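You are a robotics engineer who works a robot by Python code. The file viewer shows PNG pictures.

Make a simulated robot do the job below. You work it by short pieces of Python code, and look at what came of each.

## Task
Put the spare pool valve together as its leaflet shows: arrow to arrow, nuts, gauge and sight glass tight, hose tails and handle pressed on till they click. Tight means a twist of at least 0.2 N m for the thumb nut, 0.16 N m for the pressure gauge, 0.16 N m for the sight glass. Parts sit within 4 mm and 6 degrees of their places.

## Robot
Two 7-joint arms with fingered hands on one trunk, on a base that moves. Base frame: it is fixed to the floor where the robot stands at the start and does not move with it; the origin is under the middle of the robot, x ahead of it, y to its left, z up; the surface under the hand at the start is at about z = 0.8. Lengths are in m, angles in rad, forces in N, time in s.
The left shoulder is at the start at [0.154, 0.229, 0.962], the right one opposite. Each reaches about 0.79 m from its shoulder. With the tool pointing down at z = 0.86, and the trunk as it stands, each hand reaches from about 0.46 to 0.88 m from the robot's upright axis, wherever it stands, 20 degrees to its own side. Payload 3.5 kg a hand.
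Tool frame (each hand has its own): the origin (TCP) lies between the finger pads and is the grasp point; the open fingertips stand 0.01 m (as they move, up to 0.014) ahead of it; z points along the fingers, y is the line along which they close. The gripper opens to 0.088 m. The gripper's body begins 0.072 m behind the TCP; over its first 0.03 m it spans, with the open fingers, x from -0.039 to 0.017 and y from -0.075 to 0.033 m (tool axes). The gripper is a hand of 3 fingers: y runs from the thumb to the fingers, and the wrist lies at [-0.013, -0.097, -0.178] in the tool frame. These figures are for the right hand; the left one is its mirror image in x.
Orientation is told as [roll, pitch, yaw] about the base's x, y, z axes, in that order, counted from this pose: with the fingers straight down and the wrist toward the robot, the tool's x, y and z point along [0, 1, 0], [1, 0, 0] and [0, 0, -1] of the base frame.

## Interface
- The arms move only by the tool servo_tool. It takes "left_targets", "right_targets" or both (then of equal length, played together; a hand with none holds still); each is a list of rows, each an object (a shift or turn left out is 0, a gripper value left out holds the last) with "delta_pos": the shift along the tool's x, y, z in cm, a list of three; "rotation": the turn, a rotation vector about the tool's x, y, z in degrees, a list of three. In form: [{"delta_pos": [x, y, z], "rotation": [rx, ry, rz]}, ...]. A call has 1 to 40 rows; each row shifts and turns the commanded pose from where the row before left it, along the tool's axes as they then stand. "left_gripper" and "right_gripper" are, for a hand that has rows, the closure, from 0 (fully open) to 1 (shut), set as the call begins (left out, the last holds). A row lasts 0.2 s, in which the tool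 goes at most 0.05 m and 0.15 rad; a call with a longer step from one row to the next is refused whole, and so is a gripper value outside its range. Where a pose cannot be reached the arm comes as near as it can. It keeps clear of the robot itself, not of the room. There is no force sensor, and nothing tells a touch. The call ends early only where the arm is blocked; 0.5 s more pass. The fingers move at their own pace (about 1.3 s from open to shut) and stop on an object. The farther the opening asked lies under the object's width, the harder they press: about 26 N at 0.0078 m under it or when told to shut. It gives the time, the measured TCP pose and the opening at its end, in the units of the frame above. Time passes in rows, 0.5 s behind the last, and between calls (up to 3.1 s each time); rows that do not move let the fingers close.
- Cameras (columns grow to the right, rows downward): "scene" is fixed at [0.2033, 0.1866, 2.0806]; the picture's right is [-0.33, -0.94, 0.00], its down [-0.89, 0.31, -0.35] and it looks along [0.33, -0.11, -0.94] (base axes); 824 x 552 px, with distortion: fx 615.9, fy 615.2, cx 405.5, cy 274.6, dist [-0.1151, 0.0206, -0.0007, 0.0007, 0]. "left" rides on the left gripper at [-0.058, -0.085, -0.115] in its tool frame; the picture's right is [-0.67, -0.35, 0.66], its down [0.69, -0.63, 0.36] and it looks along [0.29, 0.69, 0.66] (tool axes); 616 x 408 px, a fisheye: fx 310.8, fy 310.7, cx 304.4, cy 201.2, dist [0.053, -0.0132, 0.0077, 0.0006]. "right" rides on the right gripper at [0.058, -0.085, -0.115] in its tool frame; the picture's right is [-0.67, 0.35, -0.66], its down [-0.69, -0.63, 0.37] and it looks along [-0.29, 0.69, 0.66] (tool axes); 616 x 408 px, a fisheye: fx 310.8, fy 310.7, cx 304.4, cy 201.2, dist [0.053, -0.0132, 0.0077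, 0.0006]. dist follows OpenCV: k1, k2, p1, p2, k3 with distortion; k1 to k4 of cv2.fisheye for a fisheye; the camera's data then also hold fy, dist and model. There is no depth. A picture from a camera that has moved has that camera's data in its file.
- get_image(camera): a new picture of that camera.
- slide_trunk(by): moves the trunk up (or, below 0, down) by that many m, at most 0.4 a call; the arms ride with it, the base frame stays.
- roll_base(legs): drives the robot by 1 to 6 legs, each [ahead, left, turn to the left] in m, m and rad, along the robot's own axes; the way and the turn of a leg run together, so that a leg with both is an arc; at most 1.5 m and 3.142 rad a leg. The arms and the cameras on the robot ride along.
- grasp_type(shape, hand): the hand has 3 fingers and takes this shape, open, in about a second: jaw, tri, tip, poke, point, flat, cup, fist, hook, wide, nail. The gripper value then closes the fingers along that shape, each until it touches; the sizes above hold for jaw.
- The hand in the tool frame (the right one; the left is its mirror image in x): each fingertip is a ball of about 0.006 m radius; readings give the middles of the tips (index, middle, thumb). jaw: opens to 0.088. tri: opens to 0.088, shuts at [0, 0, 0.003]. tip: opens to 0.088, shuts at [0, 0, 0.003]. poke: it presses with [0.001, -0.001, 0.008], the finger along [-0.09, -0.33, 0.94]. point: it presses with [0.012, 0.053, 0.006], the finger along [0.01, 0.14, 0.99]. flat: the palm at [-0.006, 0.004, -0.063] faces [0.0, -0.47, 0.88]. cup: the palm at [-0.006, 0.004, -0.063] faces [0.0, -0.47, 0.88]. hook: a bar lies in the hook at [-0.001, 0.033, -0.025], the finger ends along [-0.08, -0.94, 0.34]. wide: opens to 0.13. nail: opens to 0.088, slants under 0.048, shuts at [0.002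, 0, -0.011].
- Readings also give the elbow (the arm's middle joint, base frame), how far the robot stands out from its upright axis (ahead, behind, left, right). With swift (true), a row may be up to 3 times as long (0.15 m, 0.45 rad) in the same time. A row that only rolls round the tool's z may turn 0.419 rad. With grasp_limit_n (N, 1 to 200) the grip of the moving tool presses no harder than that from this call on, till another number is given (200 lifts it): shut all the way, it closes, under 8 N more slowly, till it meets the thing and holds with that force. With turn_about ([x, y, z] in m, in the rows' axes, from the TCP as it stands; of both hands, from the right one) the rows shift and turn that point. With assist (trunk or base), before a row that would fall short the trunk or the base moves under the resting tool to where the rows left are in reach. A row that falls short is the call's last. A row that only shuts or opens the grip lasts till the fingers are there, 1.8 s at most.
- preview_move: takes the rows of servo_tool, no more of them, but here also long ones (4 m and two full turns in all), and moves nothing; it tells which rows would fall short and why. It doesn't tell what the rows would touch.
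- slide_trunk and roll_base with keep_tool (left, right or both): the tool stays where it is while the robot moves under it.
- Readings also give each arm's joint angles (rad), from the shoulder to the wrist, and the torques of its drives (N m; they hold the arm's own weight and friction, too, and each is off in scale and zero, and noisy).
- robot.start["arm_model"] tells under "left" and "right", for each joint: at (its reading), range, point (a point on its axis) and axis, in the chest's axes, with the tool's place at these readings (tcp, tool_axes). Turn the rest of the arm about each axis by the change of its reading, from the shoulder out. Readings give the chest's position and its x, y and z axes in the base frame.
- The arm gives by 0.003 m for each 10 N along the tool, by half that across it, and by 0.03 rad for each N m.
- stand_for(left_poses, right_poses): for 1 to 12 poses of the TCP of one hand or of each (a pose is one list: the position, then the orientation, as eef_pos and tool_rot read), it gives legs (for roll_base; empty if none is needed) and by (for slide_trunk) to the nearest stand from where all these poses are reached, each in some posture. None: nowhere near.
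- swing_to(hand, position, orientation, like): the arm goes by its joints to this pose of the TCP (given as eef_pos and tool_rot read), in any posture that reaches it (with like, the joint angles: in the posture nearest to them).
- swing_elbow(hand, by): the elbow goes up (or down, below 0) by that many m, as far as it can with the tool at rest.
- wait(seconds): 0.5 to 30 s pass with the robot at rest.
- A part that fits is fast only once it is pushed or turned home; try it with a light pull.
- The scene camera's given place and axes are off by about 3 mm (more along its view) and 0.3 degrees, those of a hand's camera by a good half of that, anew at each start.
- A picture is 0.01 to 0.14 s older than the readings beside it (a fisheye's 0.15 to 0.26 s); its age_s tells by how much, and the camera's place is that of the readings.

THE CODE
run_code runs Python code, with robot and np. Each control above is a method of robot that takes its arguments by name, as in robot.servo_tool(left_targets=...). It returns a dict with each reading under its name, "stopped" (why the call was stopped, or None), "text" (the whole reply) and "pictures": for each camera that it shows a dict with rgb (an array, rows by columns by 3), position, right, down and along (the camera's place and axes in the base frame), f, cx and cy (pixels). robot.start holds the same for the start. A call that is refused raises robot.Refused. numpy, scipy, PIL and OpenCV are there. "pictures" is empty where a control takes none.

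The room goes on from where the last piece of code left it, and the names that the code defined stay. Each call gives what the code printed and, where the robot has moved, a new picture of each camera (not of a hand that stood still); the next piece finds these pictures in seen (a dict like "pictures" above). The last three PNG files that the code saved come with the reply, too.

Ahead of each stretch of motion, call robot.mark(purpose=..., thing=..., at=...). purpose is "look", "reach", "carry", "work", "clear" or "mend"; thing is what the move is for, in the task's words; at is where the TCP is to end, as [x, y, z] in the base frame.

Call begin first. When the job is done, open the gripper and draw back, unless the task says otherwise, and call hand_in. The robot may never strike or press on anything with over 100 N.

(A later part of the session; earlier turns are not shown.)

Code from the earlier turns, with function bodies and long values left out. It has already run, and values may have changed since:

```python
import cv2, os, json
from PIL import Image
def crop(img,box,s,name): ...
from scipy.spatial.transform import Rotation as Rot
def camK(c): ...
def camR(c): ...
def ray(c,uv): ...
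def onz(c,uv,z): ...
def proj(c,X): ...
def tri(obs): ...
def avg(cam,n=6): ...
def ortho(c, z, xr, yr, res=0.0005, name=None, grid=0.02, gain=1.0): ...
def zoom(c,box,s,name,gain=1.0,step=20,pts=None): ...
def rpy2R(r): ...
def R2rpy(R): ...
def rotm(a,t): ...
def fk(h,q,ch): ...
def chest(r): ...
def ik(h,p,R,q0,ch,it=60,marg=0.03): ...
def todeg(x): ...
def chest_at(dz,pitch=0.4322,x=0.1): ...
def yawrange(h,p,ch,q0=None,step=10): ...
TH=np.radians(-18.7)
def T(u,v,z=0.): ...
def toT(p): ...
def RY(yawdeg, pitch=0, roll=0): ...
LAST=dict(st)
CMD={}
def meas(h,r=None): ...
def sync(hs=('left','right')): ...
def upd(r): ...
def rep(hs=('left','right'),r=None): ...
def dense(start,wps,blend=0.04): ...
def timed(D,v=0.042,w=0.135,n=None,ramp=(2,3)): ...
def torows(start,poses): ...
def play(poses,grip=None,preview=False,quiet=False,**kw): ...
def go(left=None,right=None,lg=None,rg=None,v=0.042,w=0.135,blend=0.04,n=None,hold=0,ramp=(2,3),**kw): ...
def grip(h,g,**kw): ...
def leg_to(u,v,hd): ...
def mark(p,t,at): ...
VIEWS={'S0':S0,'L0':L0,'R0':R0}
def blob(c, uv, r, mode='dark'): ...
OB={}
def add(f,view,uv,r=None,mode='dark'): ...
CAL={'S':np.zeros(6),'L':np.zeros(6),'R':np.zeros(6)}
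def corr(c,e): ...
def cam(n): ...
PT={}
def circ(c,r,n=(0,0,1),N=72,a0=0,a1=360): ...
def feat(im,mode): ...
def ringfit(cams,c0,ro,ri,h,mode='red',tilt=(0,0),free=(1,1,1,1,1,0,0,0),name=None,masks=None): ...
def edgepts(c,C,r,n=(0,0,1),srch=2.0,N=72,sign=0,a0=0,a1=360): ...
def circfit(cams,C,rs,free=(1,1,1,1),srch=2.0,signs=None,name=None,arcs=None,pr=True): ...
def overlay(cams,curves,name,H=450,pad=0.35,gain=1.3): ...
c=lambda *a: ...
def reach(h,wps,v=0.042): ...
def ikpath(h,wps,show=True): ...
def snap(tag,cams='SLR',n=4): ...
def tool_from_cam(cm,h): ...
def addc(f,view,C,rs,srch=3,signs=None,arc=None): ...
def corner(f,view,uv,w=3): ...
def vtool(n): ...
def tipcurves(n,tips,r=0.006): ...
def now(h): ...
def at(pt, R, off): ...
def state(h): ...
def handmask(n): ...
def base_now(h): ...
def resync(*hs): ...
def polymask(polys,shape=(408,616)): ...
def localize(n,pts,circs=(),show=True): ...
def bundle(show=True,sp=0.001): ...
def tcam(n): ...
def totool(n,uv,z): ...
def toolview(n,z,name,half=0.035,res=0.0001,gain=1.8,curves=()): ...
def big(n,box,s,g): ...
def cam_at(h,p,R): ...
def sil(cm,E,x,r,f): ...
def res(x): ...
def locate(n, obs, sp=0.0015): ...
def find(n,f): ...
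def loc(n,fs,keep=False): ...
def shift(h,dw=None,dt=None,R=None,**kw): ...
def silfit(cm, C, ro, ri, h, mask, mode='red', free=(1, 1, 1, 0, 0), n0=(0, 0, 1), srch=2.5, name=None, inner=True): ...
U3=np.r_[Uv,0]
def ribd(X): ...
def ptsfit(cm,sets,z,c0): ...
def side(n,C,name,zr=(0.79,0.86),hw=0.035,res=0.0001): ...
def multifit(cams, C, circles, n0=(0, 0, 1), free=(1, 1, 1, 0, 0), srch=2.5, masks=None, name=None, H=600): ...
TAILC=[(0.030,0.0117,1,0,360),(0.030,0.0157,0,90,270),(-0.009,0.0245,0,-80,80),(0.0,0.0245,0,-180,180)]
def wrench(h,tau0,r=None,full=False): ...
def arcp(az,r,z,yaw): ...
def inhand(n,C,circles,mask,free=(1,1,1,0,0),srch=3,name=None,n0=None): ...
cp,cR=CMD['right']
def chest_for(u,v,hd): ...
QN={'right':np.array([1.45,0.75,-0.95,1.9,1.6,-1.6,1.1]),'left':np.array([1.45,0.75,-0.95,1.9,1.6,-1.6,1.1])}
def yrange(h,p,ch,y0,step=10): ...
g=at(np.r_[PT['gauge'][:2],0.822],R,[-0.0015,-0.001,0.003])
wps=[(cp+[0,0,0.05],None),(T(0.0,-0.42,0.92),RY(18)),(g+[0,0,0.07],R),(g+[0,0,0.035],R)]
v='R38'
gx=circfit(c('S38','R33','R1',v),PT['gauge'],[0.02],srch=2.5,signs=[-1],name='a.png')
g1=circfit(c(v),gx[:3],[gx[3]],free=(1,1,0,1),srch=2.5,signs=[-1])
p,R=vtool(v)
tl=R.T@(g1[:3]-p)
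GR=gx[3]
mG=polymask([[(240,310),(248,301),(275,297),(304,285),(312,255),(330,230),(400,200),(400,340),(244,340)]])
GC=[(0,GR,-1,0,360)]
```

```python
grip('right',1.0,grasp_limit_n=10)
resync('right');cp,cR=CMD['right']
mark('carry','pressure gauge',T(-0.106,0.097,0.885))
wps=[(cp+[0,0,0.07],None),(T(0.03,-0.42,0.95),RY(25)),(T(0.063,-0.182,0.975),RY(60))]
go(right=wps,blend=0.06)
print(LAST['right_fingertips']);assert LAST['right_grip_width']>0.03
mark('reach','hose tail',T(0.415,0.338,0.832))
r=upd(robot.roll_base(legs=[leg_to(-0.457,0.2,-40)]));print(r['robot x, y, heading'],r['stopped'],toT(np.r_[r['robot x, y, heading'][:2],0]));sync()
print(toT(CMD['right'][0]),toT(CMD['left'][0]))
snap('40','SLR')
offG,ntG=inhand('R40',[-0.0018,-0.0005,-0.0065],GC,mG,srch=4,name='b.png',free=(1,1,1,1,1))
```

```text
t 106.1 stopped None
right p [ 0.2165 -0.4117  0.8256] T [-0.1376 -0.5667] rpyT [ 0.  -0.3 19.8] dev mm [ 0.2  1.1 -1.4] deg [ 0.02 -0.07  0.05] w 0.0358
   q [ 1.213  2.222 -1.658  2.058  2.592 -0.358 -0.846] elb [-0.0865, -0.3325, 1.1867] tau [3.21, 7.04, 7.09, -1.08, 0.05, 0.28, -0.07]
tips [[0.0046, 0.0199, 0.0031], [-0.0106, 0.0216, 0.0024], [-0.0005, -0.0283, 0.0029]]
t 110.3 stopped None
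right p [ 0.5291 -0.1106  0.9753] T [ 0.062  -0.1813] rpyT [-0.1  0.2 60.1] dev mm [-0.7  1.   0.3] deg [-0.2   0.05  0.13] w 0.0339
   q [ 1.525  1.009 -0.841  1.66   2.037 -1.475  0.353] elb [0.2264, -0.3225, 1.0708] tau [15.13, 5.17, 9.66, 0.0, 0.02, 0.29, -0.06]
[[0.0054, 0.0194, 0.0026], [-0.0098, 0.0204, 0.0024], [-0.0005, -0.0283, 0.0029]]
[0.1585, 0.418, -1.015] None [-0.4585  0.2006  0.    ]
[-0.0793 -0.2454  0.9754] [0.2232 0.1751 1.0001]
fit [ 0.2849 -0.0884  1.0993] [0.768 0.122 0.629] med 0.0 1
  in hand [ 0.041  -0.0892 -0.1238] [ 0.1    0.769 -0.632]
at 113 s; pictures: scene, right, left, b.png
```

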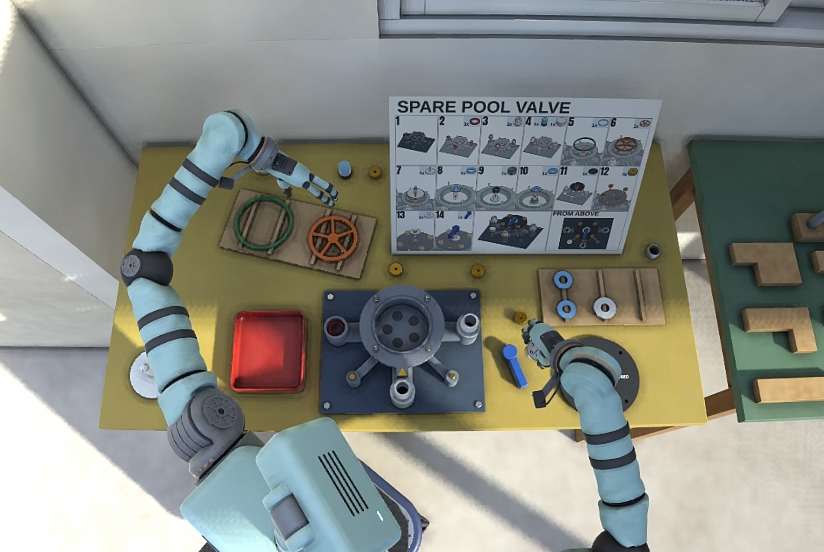

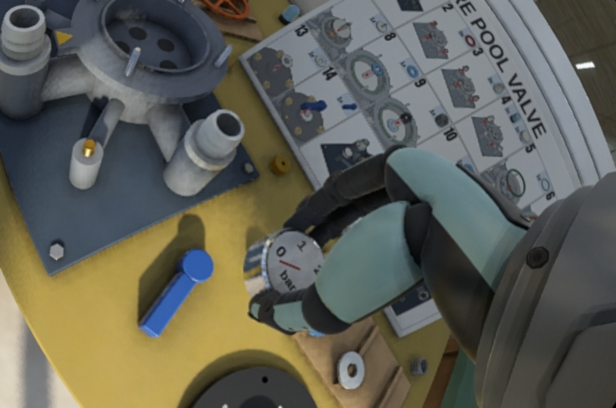

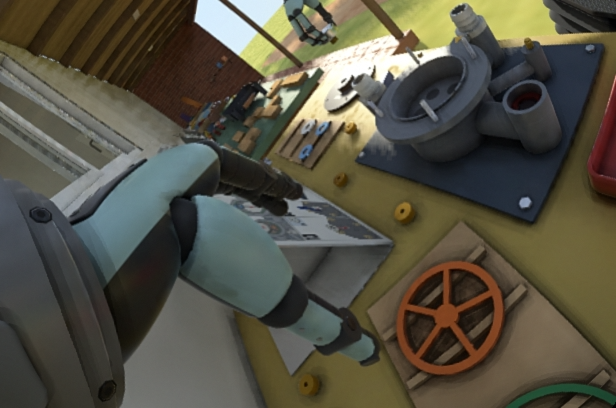

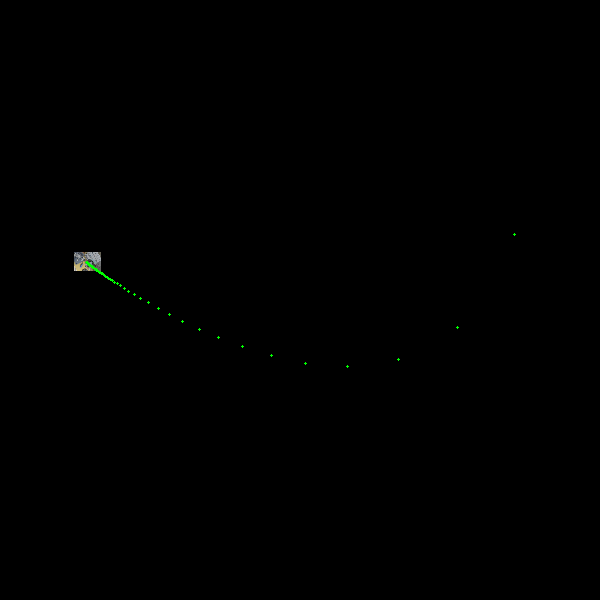

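```python
v='L40'
add('nutA',v,(403,212),2);add('nutB',v,(339.3,179.3),1.3);add('nutD',v,(307,385.5),2);add('boltFL',v,(525.5,203.5),6.5,'bright');add('boltNL',v,(590,48),4.3,'bright');add('spider',v,(446.3,314.5));add('leafBL',v,(395,242.5))
addc('portL',v,PT['portL'],[0.024,0.0191],3,[0,1])
for v in('L16','L34'):
    for f in('nutA','boltFL','boltNL','portL'):OB[f][v]=find(v,f)
for f in('h2','h3','h4','h0','nutC'):OB[f]['R34']=find('R34',f)
OB['sgstud']['R34']=blob(cam('R34'),(69,321),10,'yellow')
for f,uv in{'studNR':(128.7,145.5),'studFR':(281,110.5)}.items():pass
# mirror check of the two hand pictures
def shiftpatch(uv,w=14):
    A=cv2.cvtColor(VIEWS['R0']['rgb'],cv2.COLOR_RGB2GRAY).astype('f');B=cv2.cvtColor(VIEWS['L0']['rgb'],cv2.COLOR_RGB2GRAY).astype('f')
    B=cv2.warpAffine(B,np.array([[-1,0,2*304.4],[0,1,0.]]),(616,408),flags=cv2.INTER_CUBIC)
    u,v=uv;t=A[v-w:v+w,u-w:u+w];s=B[v-w-8:v+w+8,u-w-8:u+w+8]
    r=cv2.matchTemplate(cv2.resize(s,None,fx=4,fy=4,interpolation=cv2.INTER_CUBIC),cv2.resize(t,None,fx=4,fy=4,interpolation=cv2.INTER_CUBIC),cv2.TM_CCOEFF_NORMED);_,m,_,l=cv2.minMaxLoc(r)
    return np.array(l)/4-8,round(m,2)
for uv in[(296,335),(258,335),(316,290),(412,208),(392,162),(424,255),(320,195),(340,320)]:print(uv,shiftpatch(uv))
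bundle(['nutA','nutD','spider','portL','gstud','sgstud','boltFL','h0','h1','h2','h3','h4'])
```

```text
big shift nutB L40 (339.3, 179.3) [338.1825 177.5737]
big shift nutD L40 (307, 385.5) [305.3692 383.9994]
portL L40 [-0.9 -1.7  0. ] [24.  19.2]
(296, 335) (array([ 3.75, -0.5 ]), 0.61)
(258, 335) (array([ 2.75, -1.75]), 0.96)
(316, 290) (array([ 4.75, -2.5 ]), 0.98)
(412, 208) (array([ 7., -5.]), 0.98)
(392, 162) (array([ 5.5, -4.5]), 0.98)
(424, 255) (array([ 7.5, -4. ]), 0.95)
(320, 195) (array([ 3.25, -2.75]), 0.94)
(340, 320) (array([ 5.5 , -2.25]), 0.82)
S [ 1.2 -0.3  2.9] [0.02 0.13 0.23]
L [1.1 1.6 0.1] [-0.06  0.23  0.2 ]
R [ 0.7 -1.4 -4.1] [-0.09  0.05 -0.1 ]
L0 [-0.7  0.2  0.3] [-0.02 -0.05  0.01] rms 0.39
L1 [ 0.9  0.9 -0.3] [-0.09  0.08  0.02] rms 0.19
L16 [-0.1 -0.3 -0.1] [ 0.06 -0.01  0.04] rms 0.07
L2 [-0.2  0.4  1.1] [-0.08 -0.05  0.02] rms 0.12
L34 [ 0.4 -0.5 -0.3] [0.04 0.   0.01] rms 0.14
L40 [-0.2  0.9 -0.5] [0.07 0.08 0.08] rms 0.45
L5 [ 0.2 -1.1 -0.1] [-0.01  0.05 -0.09] rms 0.16
R0 [ 0.   0.2 -0.3] [ 0.02 -0.04 -0.03] rms 0.18
R1 [-0.9  0.3  0.1] [-0.04 -0.02 -0.02] rms 0.14
R16 [ 1.  -0.6 -1.1] [0.06 0.05 0.02] rms 0.34
R2 [-1.4 -0.9  0.6] [-0.12 -0.18  0.08] rms 0.18
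R24 [-1.   0.1  0.2] [-0.02  0.02  0.04] rms 0.1
R3 [ 0.7  0.8 -0.2] [ 0.01  0.05 -0.01] rms 0.09
R34 [-0.2 -1.  -0.5] [ 0.06  0.02 -0.05] rms 0.11
R4 [-0.7 -0.3 -0.1] [-0.01  0.01 -0.16] rms 0.16
R8 [0.5 0.5 1. ] [ 0.02 -0.02 -0.04] rms 0.08
R9 [ 2.3  0.3 -0.2] [-0.01  0.14  0.15] rms 0.37
nutA      [0.667  0.0443 0.8147] [0.143  0.0096] {'L0': 0.1, 'R0': 0.2, 'L1': 0.1, 'R1': 0.1, 'L2': 0.1, 'S2': 0.2, 'L5': 0.2, 'R24': 0.1, 'L40': 0.2, 'L16': 0.1, 'L34': 0.3}
nutD      [0.9137 0.0114 0.8155] [0.3872 0.0576] {'S1': 0.3, 'L1': 0.2, 'L40': 0.2}
h3        [0.5538 0.08   0.8506] [0.0243 0.0071] {'L0': 0.1, 'L1': 0.1, 'S2': 0.1, 'R34': 0.1}
h4        [0.533  0.109  0.8507] [-0.0047  0.028 ] {'L0': 0.2, 'L1': 0.0, 'S2': 0.2, 'R34': 0.0}
boltFL    [0.6541 0.1994 0.8116] [0.0811 0.1524] {'S1': 0.1, 'L0': 0.1, 'L2': 0.2, 'L5': 0.1, 'L40': 0.5, 'L16': 0.1, 'L34': 0.3}
spider    [0.7801 0.1523 0.82  ] [0.2155 0.1482] {'S1': 0.2, 'L0': 1.7, 'L1': 0.2, 'L40': 0.3}
sgstud    [0.3959 0.0181 0.8625] [-0.1055 -0.1021] {'S1': 0.2, 'L0': 0.4, 'L1': 0.4, 'R34': 0.2}
portL     [0.5672 0.2078 0.8704] [-0.004   0.1325] {'S2': 0.1, 'L2': 0.2, 'L5': 0.2, 'L40': 0.0, 'L16': 0.1, 'L34': 0.1}
gstud     [0.4602 0.2068 0.8659] [-0.1051  0.0973] {'S2': 0.2, 'L1': 0.1, 'L2': 0.1}
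h0        [0.499  0.0986 0.8502] [-0.0335  0.0072] {'L0': 0.2, 'L1': 0.3, 'R34': 0.1}
h1        [0.4983 0.0628 0.8508] [-0.0228 -0.0269] {'S2': 0.3, 'L0': 0.1, 'L1': 0.3, 'R4': 0.1, 'R8': 0.0}
h2        [0.5317 0.0514 0.851 ] [ 0.0126 -0.027 ] {'S2': 0.2, 'L0': 0.1, 'L1': 0.1, 'R4': 0.0, 'R8': 0.1, 'R34': 0.1}
at 113 s; pictures: none, as the robot has not moved
```

```python
MOUNT={'R':CAL['R'].copy(),'L':np.r_[0.0003,0.0,-0.0022,CAL['L'][3:]]}
def vtool(n):
    h={'L':'left','R':'right'}[n[0]];cm=cam(n);e=MOUNT[n[0]]
    R=camR(cm)@Rot.from_rotvec(e[3:]).as_matrix().T;c2=dict(cm);c2['position']=cm['position']-R@e[:3];c2['right'],c2['down'],c2['along']=R.T
    return tool_from_cam(c2,h)
tl0=np.array([[-0.005,0.049,0.002],[0.009,0.05,0.003],[0,-0.05,0.001]])
overlay(c('L0'),tipcurves('L0',tl0),'a.png',700,0.15,1.6);overlay(c('R0'),tipcurves('R0',tl0*[-1,1,1]),'b.png',700,0.15,1.6)
a,n=multifit(c('S24','R23','L34','L16'),onz(cam('S24'),(260.7,156),0.851)-[0,0,0.03],TAILC,free=(1,1,0,0,0),srch=2.5,name='c.png',H=300);t2=a;print(toT(t2))
resync('left');R=RY(-10);g=at(t2,R,[0.002,-0.001,0.0108])
wps=[(T(0.33,0.32,0.94),RY(-25)),(g+[0,0,0.05],R),(g,R)]
ikpath('left',wps);go(left=wps,preview=True)
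```

```text
fit [1.0207 0.2528 0.821 ] [0. 0. 1.] med 0.29 733
[0.4112 0.3206 0.821 ]
[0.33 0.32 0.94] e 0.0002 [ 0.75  1.82 -0.58  1.41  1.96 -1.03  0.5 ] elb [-0.    0.51  1.13]
[0.412 0.318 0.882] e 0.0000 [ 1.02  1.43 -0.65  0.96  1.62 -1.16  0.65] elb [0.05 0.45 1.05]
[0.412 0.318 0.832] e 0.0001 [ 0.95  1.38 -0.67  0.94  1.57 -1.04  0.62] elb [0.05 0.44 1.03]
17 rows: every row is in reach
left fingertips at the last pose, as now bent (base frame): [[1.062, 0.224, 0.83], [1.07, 0.235, 0.829], [0.978, 0.276, 0.831]]
at 113 s; pictures: scene, a.png, b.png, c.png
```

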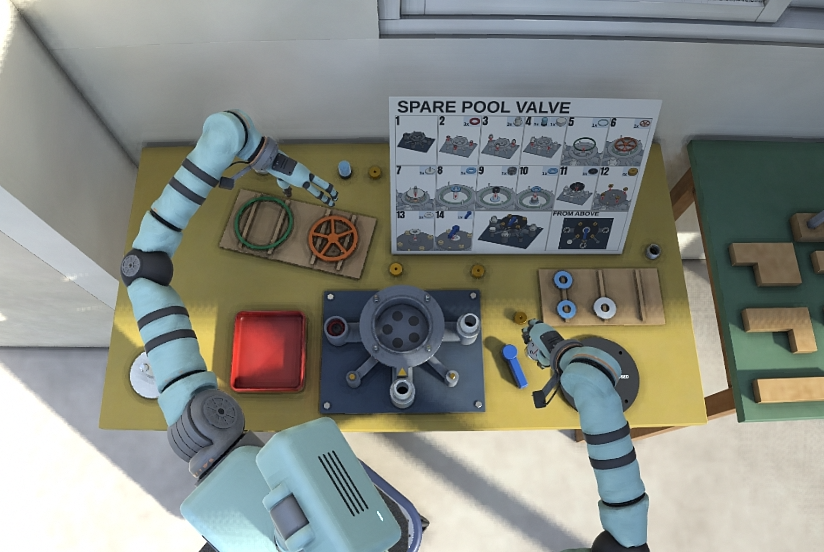

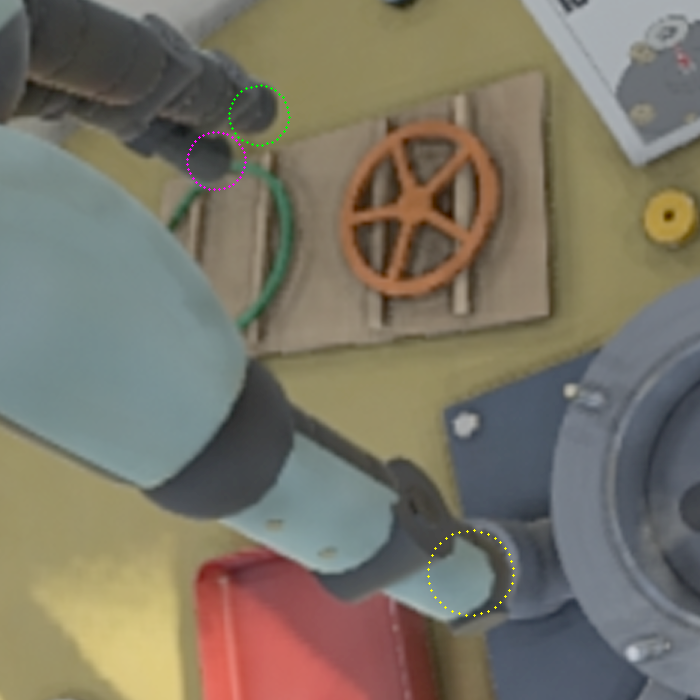

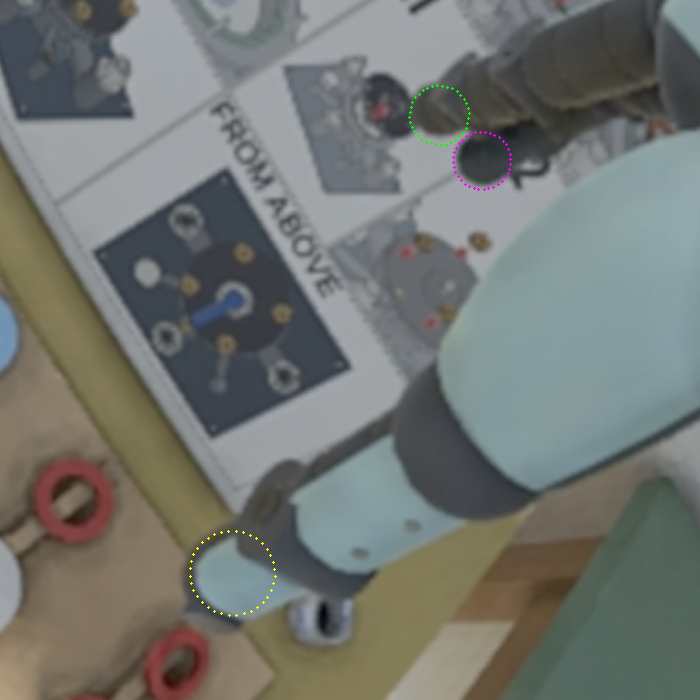

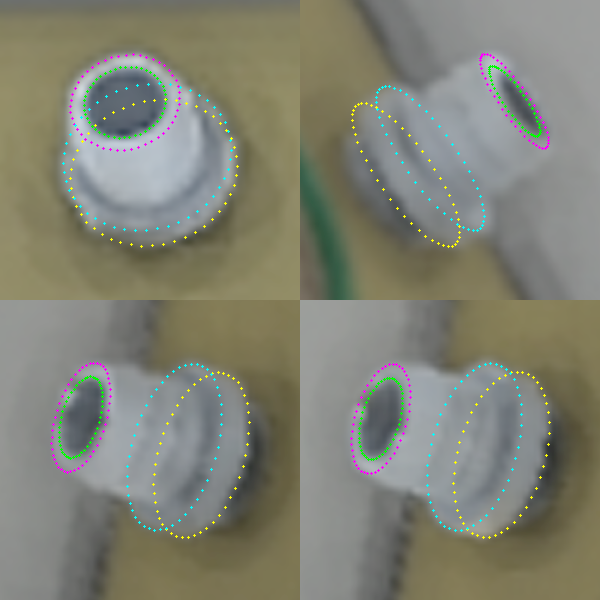

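```python
R=RY(-25);g=at(t2,R,[0.002,-0.001,0.0108])
go(left=[(T(0.33,0.31,0.94),RY(-35)),(g+[0,0,0.042],R)],lg=0.36)
snap('41','L');v='L41'
a,n=multifit(c(v),t2,TAILC,srch=5,name='a.png');p,R=vtool(v);tl=R.T@(a-p);print(toT(a),tl,p,meas('left')[0])
```

```text
t 116.7 stopped None
left p [1.0199 0.2518 0.8753] T [0.4107 0.3193] rpyT [  0.1   0.2 -25.1] dev mm [-0.2  1.1  1.5] deg [ 0.16  0.08 -0.07] w 0.0551
   q [ 0.96   1.395 -0.508  0.873  1.784 -1.171  0.22 ] elb [0.7133, 0.4855, 1.0435] tau [9.09, 13.03, 4.04, -0.45, 0.07, 0.44, 0.2]
fit [1.0198 0.2521 0.8195] [0. 0. 1.] med 0.25 186
[0.4105 0.3196 0.8195] [ 0.     -0.0009  0.05  ] [1.0204 0.2513 0.8695] [1.0199 0.2518 0.8753]
at 117 s; pictures: scene, left, a.png
```

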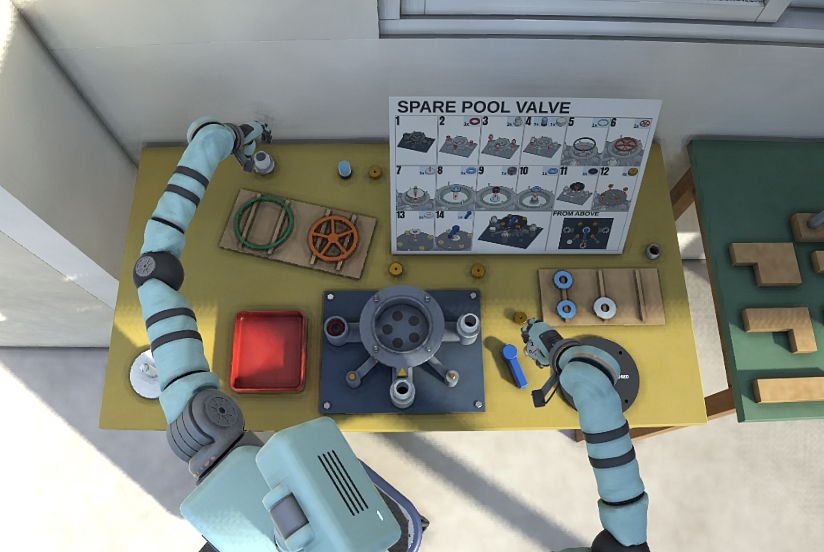

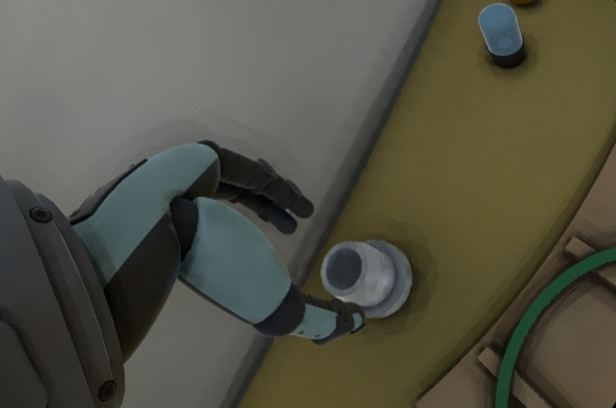

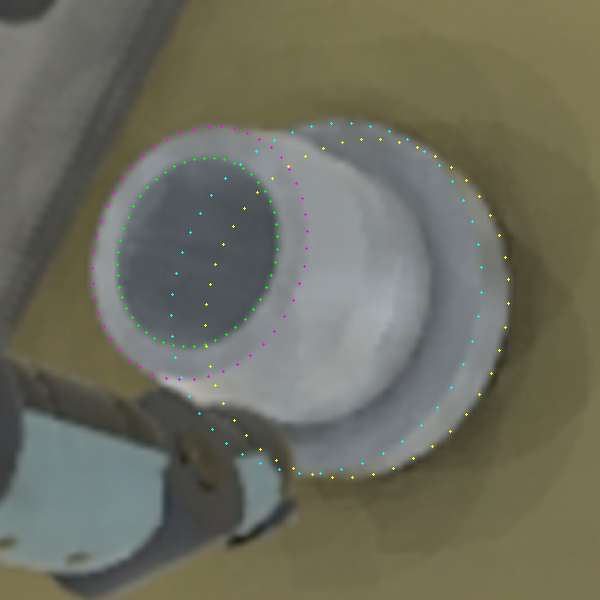

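```python
def mirror_poly(polys,du=-4,dv=-2):return [[(2*304.4-u+du,v+dv) for u,v in p] for p in polys]
mT0L=polymask(mirror_poly([[(244,305),(250,297),(275,293),(304,285),(312,255),(330,230),(400,200),(400,340),(244,340)]]))
mTL=polymask(mirror_poly([[(250,295),(254,279),(275,274),(310,274),(312,255),(330,230),(400,200),(400,340),(290,320),(265,308)]]))
shift('left',dt=tl-np.array([0.001,-0.001,0.0108]),v=0.02,lg=0.4)
snap('42','L')
off,_=inhand('L42',[0.001,-0.001,0.0108],TAILC,mT0L,srch=5,name='a.png');print(LAST['left_fingertips'])
```

```text
t 118.1 stopped None
left p [1.0208 0.2519 0.8357] T [0.4115 0.3197] rpyT [ -0.1   0.2 -25.1] dev mm [1.8 1.3 1.2] deg [-0.07  0.14  0.06] w 0.0532
   q [ 0.911  1.344 -0.504  0.843  1.754 -1.087  0.171] elb [0.7115, 0.4829, 1.0217] tau [8.9, 13.44, 3.89, -0.2, 0.01, 0.5, 0.26]
fit [1.0222 0.253  0.817 ] [-0.    -0.002  1.   ] med 0.25 107
  in hand [ 0.0013 -0.0004  0.0147] [-0. -0. -1.]
[[-0.0056, 0.0334, 0.0042], [0.0097, 0.0326, 0.0029], [-0.0004, -0.0331, 0.0023]]
at 118 s; pictures: scene, left, a.png
```

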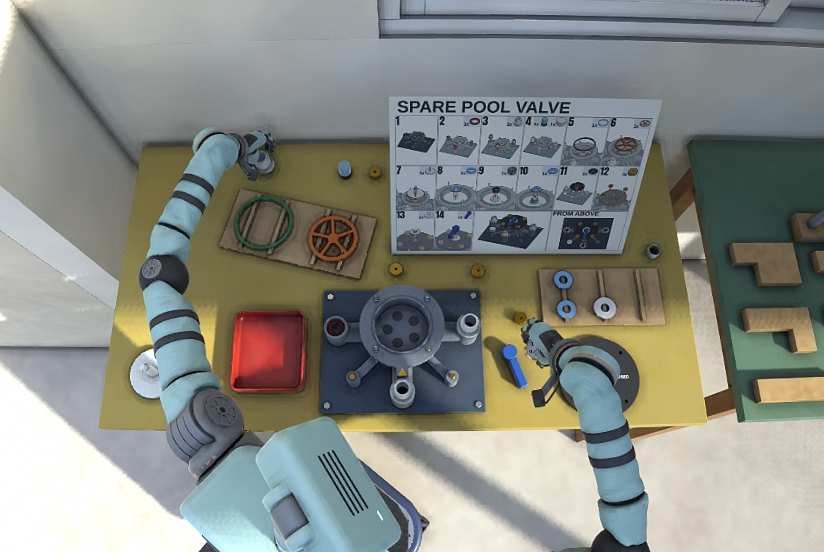

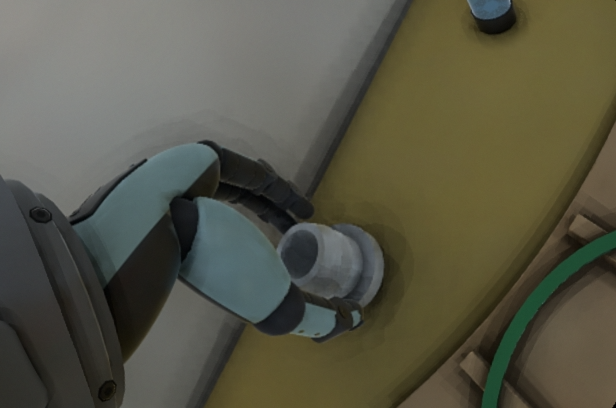

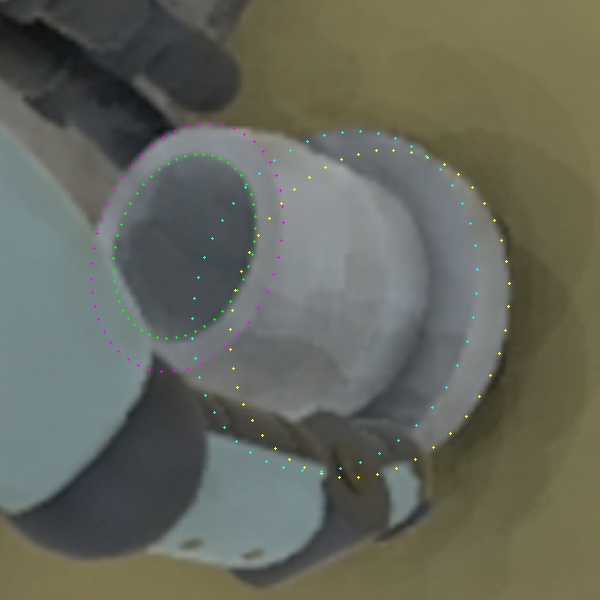

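```python
cp,cR=CMD['left']
play({'left':[(cp+[0,0,-0.003],cR)]},{'left':0.47},quiet=True)
grip('left',1.0,grasp_limit_n=14)
snap('43','L')
off,nt=inhand('L43',[0.001,-0.001,0.0108],TAILC,mTL,srch=4,name='a.png')
resync('left');cp,cR=CMD['left']
R=RY(-135);g=at(np.r_[PT['portL'][:2],0.901],R,off)
wps=[(cp+[0,0,0.07]-0.01*U3,None),(T(0.15,0.20,0.95),RY(-85)),(np.r_[g[:2],0.945],R),(g,R)]
ikpath('left',wps);go(left=wps,preview=True)
```

```text
t 119.8 stopped None
left p [1.0204 0.2532 0.8334] T [0.4107 0.3208] rpyT [  0.1   0.2 -25.1] dev mm [1.4 2.6 1.9] deg [0.02 0.06 0.06] w 0.029
   q [ 0.899  1.344 -0.503  0.848  1.754 -1.079  0.171] elb [0.7121, 0.486, 1.0217] tau [9.01, 12.93, 3.75, -0.38, 0.0, 0.48, 0.22]
tips [[-0.0056, 0.0198, 0.0045], [0.0082, 0.0197, 0.0034], [0.0001, -0.0228, 0.0013]]
fit [1.0214 0.2543 0.8189] [-0.001 -0.001  1.   ] med 0.24 107
  in hand [ 0.0012 -0.0008  0.0093] [-0. -0. -1.]
[0.401 0.32  0.902] e 0.0001 [ 0.96  1.45 -0.5   0.95  1.8  -1.22  0.29] elb [0.05 0.46 1.05]
[0.15 0.2  0.95] e 0.0001 [ 0.29  2.   -0.14  1.86  2.61 -0.96 -0.44] elb [-0.03  0.52  1.18]
[-0.005  0.133  0.945] e 0.0001 [ 0.89  1.48 -0.36  2.13  2.61 -1.59 -0.33] elb [0.04 0.47 1.06]
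[-0.005  0.133  0.91 ] e 0.0001 [ 0.8   1.45 -0.37  2.14  2.51 -1.54 -0.39] elb [0.04 0.47 1.04]
19 rows: every row is in reach
left fingertips at the last pose, as now bent (base frame): [[0.546, 0.201, 0.906], [0.552, 0.189, 0.907], [0.587, 0.216, 0.907]]
at 120 s; pictures: scene, left, a.png
```

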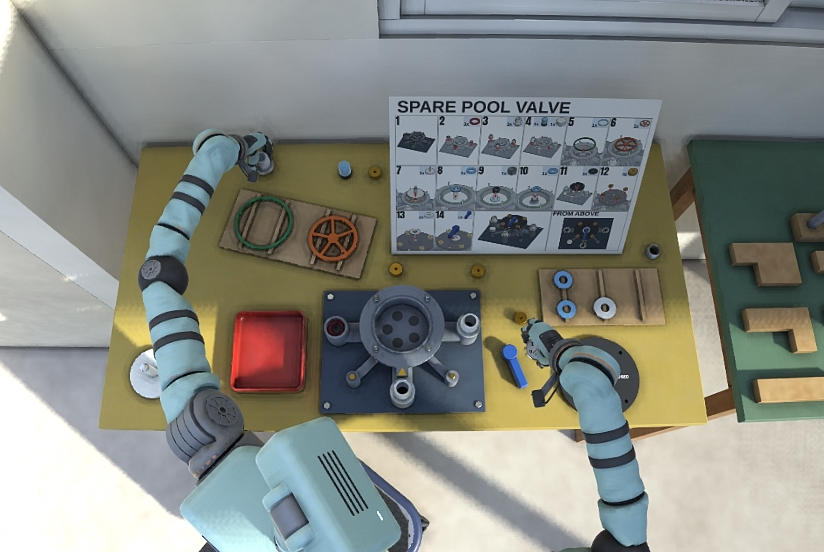

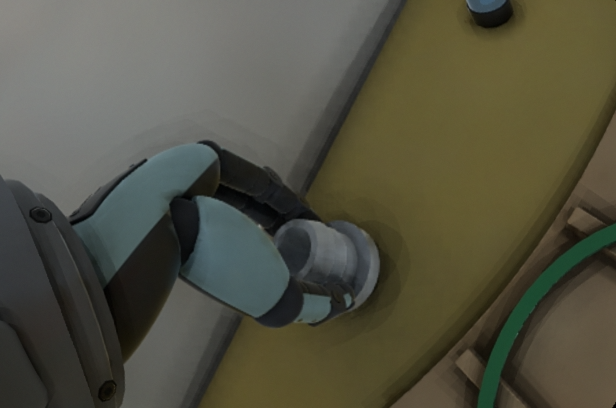

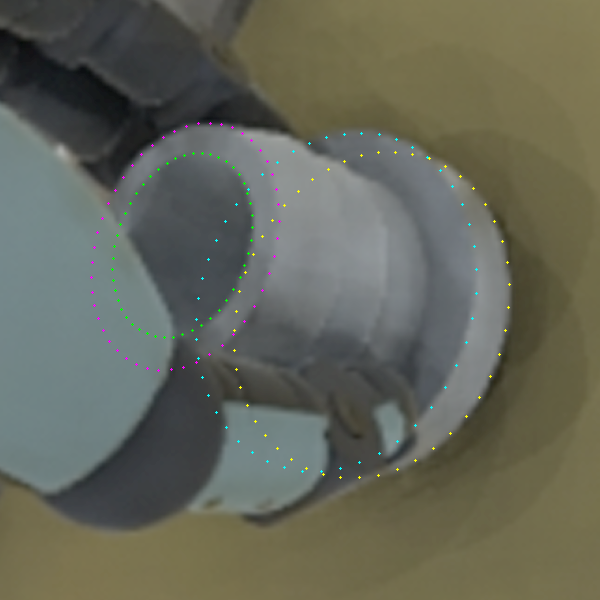

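```python
mark('carry','hose tail',g-[0,0,0.018])
go(left=wps,blend=0.05)
snap('44','SLR');v='L44'
off,nt=inhand(v,off,TAILC,mTL,free=(1,1,1,1,1),srch=3,name='a.png');print(LAST['left_fingertips'])
Image.fromarray(big(v,(270,195,430,355),5,2.)).save('b.png')
```

```text
t 124.6 stopped None
left p [0.566  0.2068 0.9094] T [-0.0048  0.1312] rpyT [  -0.2    0.1 -134.7] dev mm [-0.1 -1.7 -0.9] deg [0.23 0.05 0.32] w 0.0261
   q [ 0.798  1.478 -0.374  2.152  2.522 -1.513 -0.405] elb [0.7125, 0.5232, 1.0521] tau [7.46, 8.6, 4.88, -1.34, 0.26, 0.41, 0.23]
fit [0.5678 0.2047 0.898 ] [0.009 0.011 1.   ] med 0.23 119
  in hand [ 0.0021 -0.0007  0.008 ] [-0.007 -0.011 -1.   ]
[[-0.005, 0.0182, 0.0032], [0.01, 0.0194, 0.0032], [0.0001, -0.0215, 0.0024]]
at 125 s; pictures: scene, left, a.png, b.png
```

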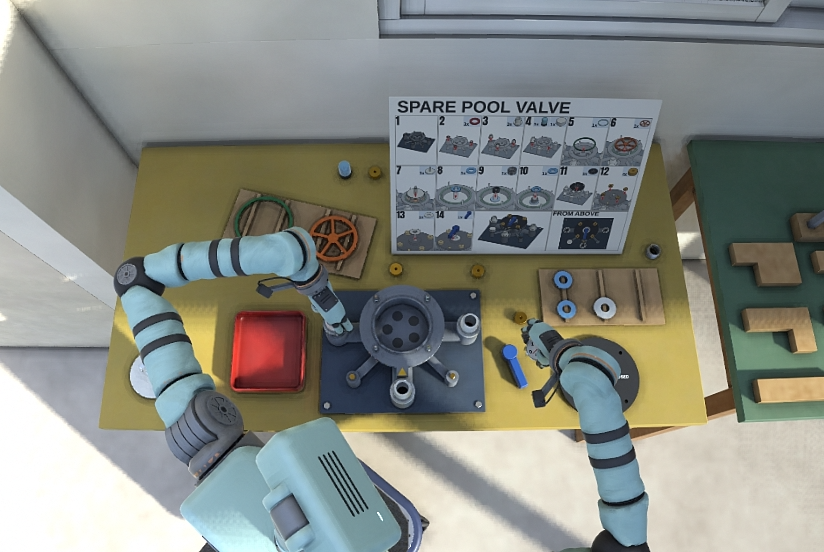

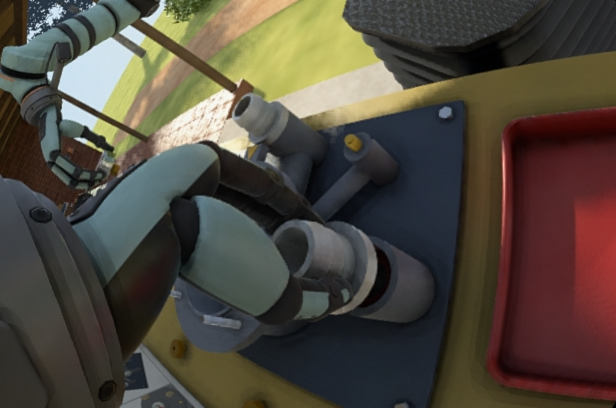

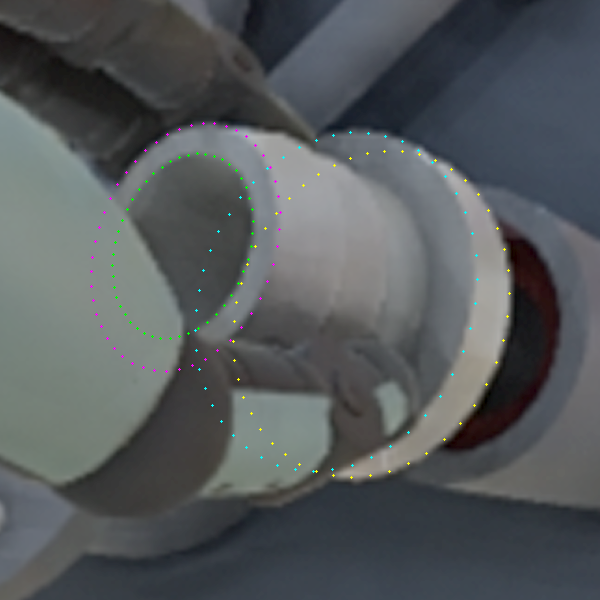

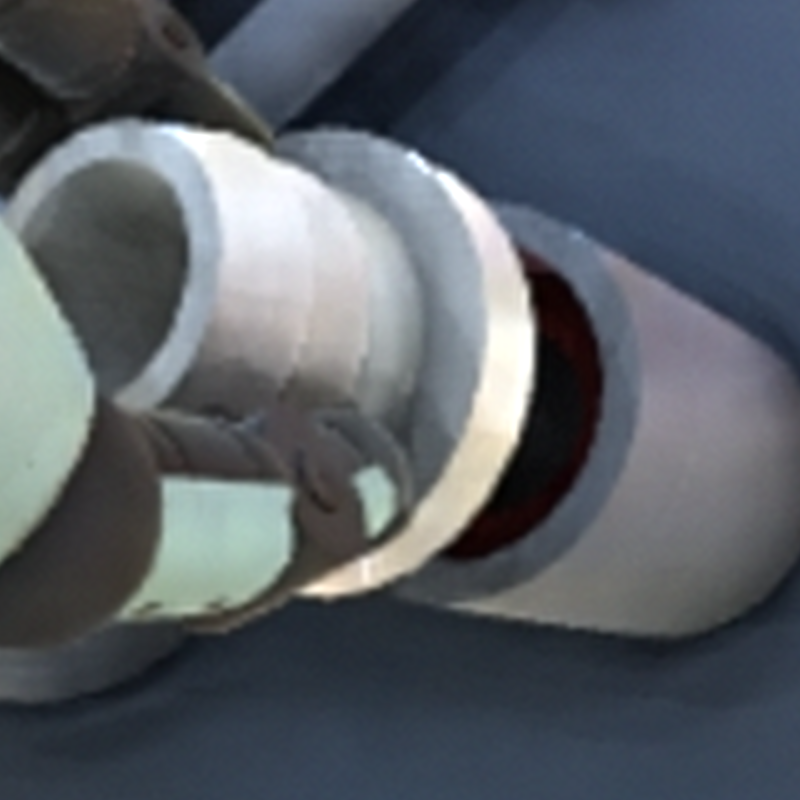

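```python
o=np.array([270,195])
x=ptsfit(cam(v),[(np.array([(530,252),(575,297),(600,365),(597,440),(565,505),(515,547),(460,560)])/5+o,0.0191),(np.array([(515,203),(575,230),(625,300),(640,385),(625,470),(570,555),(500,595)])/5+o,0.024)],PT['portL'][2],PT['portL'])
x=circfit(c(v),x,[0.024,0.0191],free=(1,1,0,0),srch=1.3,signs=[0,1],arcs=[(-10,130)])
locate(v,{'portL':proj(cam(v),x[:3]),'boltNL':blob(cam(v),(446,113.5),7,'bright'),'nutB':blob(cam(v),(174.3,347.3),1.8),'gstud':(350.5,140)});p,R=vtool(v)
for of in(off,np.array([0.0023,-0.0002,0.0088])):print('end-port',(p+R@(of-0.021*nt)-PT['portL'])*1e3)
overlay(c(v),[circ(PT['portL'],0.024),circ(PT['portL'],0.0191)],'b.png',600,0.2,1.6)
```

```text
ptsfit [0.5685 0.2088] [ 0.2 -0.3 -0.2  0.4  0.6  0.4 -0.3  0.3  0.2 -0.2 -0.4 -0.1  0.2 -0.1]
c [0.5683 0.2087 0.8704] T [-0.0033  0.1337] r [24.  19.1] med 0.21 139
L44 corr [-0.8 -0.7  0.6] [-0.01  0.01  0.  ] {'portL': 0.1, 'boltNL': 0.5, 'nutB': 0.1, 'gstud': 3.2}
  tool [0.5653 0.2056 0.9064] [-0.0051  0.1298]
end-port [-0.5254 -3.9946  6.9681]
end-port [-0.9148 -4.3789  6.2034]
at 125 s; pictures: b.png
```

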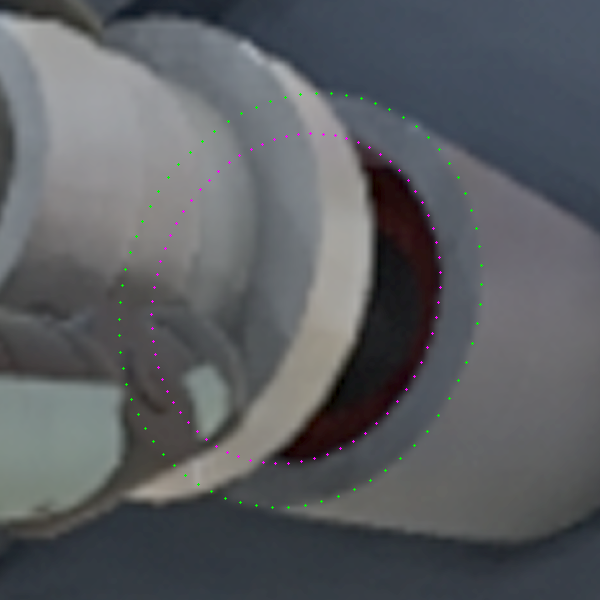

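```python
tau0=np.array(LAST['left_joint torques'])
resync('left');cp,cR=CMD['left'];d=np.array([0.0007,0.0041,0])
go(left=[(cp+d+[0,0,-0.002],None),(cp+d+[0,0,-0.0135],None)],v=0.004,blend=0.002)
print(wrench('left',tau0),LAST['left_fingertips'])
snap('45','L');Image.fromarray(big('L45',(270,195,430,355),4,1.8)).save('b.png')
```

```text
t 126.3 stopped None
left p [0.567  0.2097 0.8969] T [-0.0048  0.1342] rpyT [  -0.2    0.1 -134.6] dev mm [ 0.3 -1.6  1.4] deg [ 0.11 -0.06  0.13] w 0.0261
   q [ 0.754  1.473 -0.37   2.161  2.489 -1.489 -0.431] elb [0.7111, 0.5236, 1.044] tau [7.13, 9.14, 4.94, -0.98, 0.29, 0.46, 0.25]
[-0.4   0.2  -0.05 -0.   -0.01  0.01] [[-0.005, 0.0182, 0.0032], [0.01, 0.0194, 0.0032], [0.0001, -0.0215, 0.0024]]
at 126 s; pictures: scene, left, b.png
```

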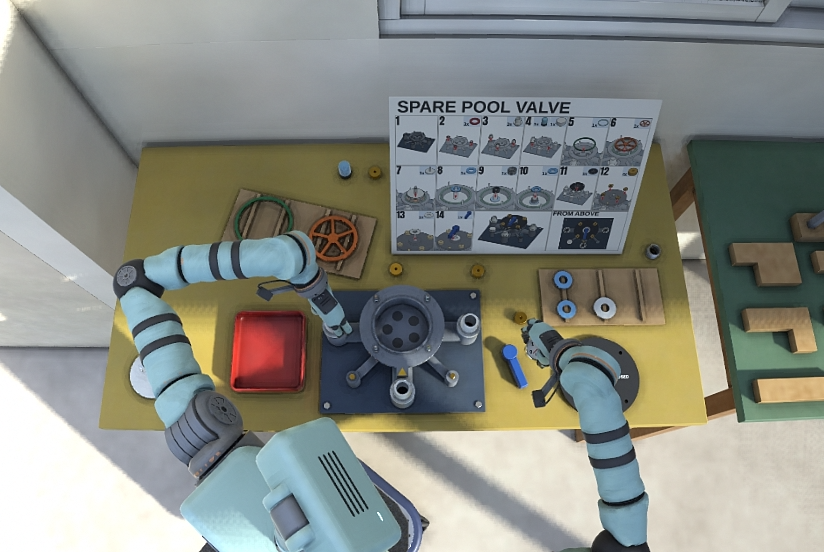

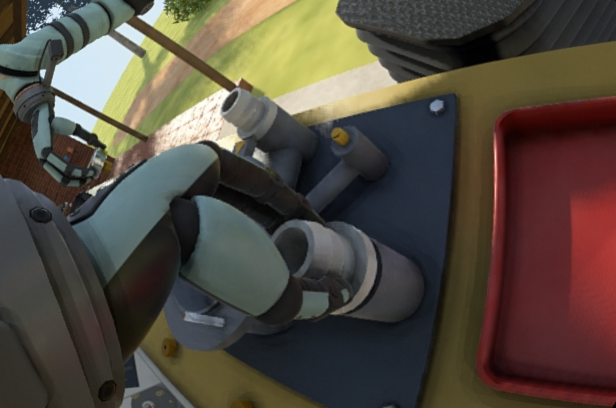

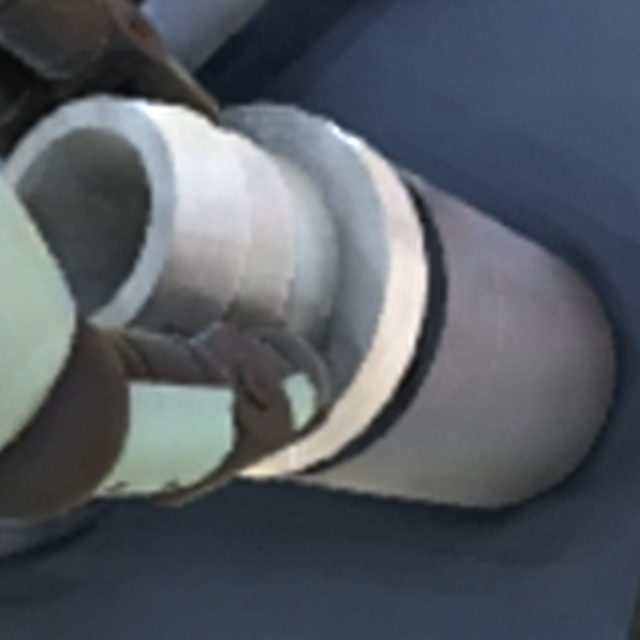

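```python
mark('work','hose tail',CMD['left'][0]-[0,0,0.006])
tau0=np.array(LAST['left_joint torques'])
cp,cR=CMD['left']
go(left=[(cp+[0,0,-0.015],None)],v=0.003,grasp_limit_n=22)
F=wrench('left',tau0);print(F,LAST['left_fingertips'])
snap('46','L');im1=big('L46',(270,195,430,355),4,1.8);Image.fromarray(im1).save('a.png')
if F[2]<-23:
    cp,cR=CMD['left'];dz=meas('left')[0][2]-cp[2]
    go(left=[(cp+[0,0,dz+0.0035],None)],v=0.005)
    print(wrench('left',tau0),LAST['left_fingertips'])
    snap('47','L');Image.fromarray(np.hstack([im1,big('L47',(270,195,430,355),4,1.8)])).save('a.png')
```

```text
t 128.1 stopped None
left p [0.5653 0.2092 0.8889] T [-0.0062  0.1332] rpyT [  -0.1   -0.2 -134.6] dev mm [-1.4 -2.1  8.4] deg [-0.17  0.12  0.13] w 0.023
   q [ 0.735  1.459 -0.374  2.157  2.464 -1.475 -0.449] elb [0.7109, 0.5257, 1.0377] tau [1.67, 7.23, -1.49, -1.01, -1.28, -1.13, 0.05]
[ -0.59  -0.44 -21.48  -0.01   0.    -0.03] [[-0.0066, 0.0173, 0.0028], [0.01, 0.0194, 0.0032], [0.0001, -0.0202, 0.001]]
at 128 s; pictures: scene, left, a.png
```

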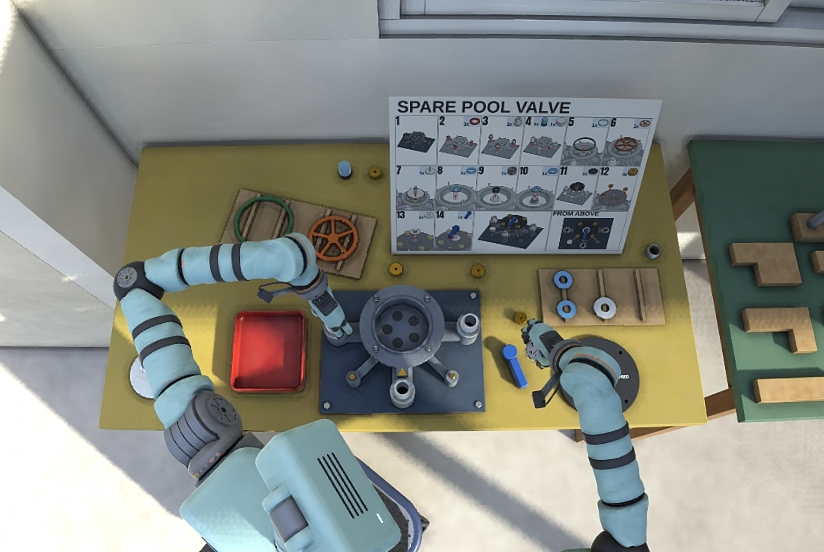

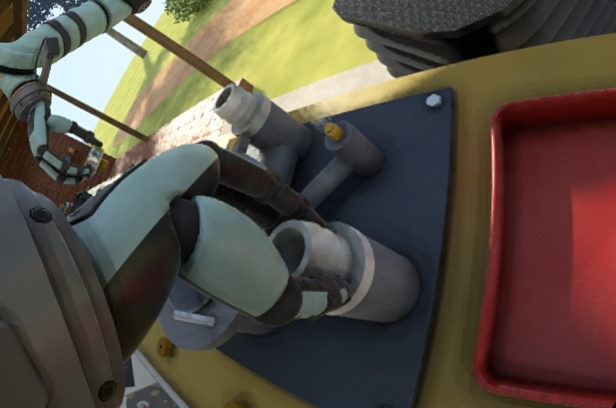

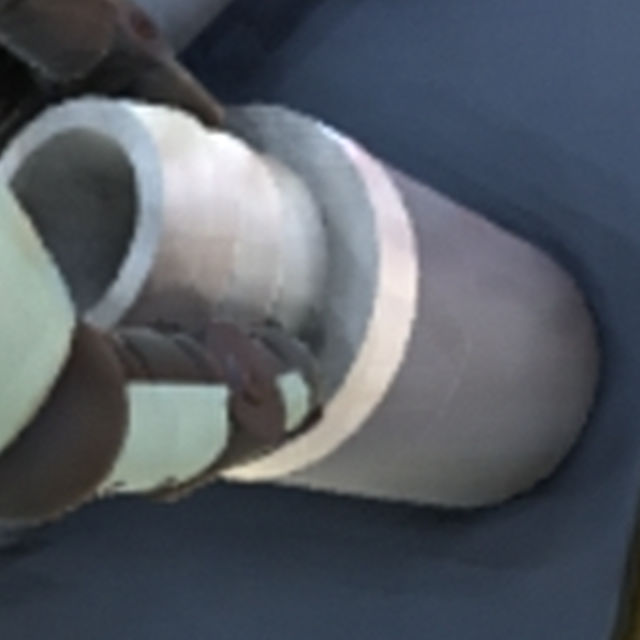

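```python
cp,cR=CMD['left']
go(left=[(cp+[0,0,-0.0025],None)],v=0.003);print(wrench('left',tau0))
cp,cR=CMD['left']
go(left=[(cp+[0,0,0.0108+0.0035],None)],v=0.005)
print(wrench('left',tau0),LAST['left_fingertips'])
snap('47','LR');Image.fromarray(np.hstack([im1,big('L47',(270,195,430,355),4,1.8)])).save('a.png')
Image.fromarray(big('R47',(205,195,345,335),6,1.8)).save('b.png');print(LAST['right_fingertips'])
Image.fromarray(big('L47',(50,110,140,200),8,1.4)).save('c.png')
```

```text
t 129.1 stopped None
left p [0.565  0.2089 0.8888] T [-0.0064  0.1329] rpyT [  -0.1   -0.2 -134.6] dev mm [-1.7 -2.4 10.8] deg [-0.15  0.07  0.13] w 0.0232
   q [ 0.742  1.454 -0.38   2.152  2.463 -1.48  -0.443] elb [0.7086, 0.5225, 1.0373] tau [1.58, 6.53, -2.23, -1.17, -1.86, -0.99, 0.02]
[ -0.97  -3.89 -25.94   0.01  -0.01   0.01]
t 130.6 stopped None
left p [0.5658 0.2092 0.8908] T [-0.0058  0.1334] rpyT [  -0.4    0.1 -134.9] dev mm [-0.9 -2.1 -1.5] deg [ 0.26  0.02 -0.16] w 0.0226
   q [ 0.745  1.466 -0.375  2.162  2.477 -1.484 -0.44 ] elb [0.7106, 0.5255, 1.0422] tau [9.67, 10.23, 8.08, -2.39, 0.18, 0.78, 0.25]
[ 4.15 -0.85  8.59  0.01  0.    0.02] [[-0.0053, 0.0178, 0.0033], [0.0105, 0.0187, 0.0028], [0.0005, -0.02, 0.0027]]
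[[0.0054, 0.0194, 0.0026], [-0.009, 0.021, 0.0026], [0.0004, -0.0282, 0.0034]]
at 131 s; pictures: scene, a.png, b.png, c.png
```

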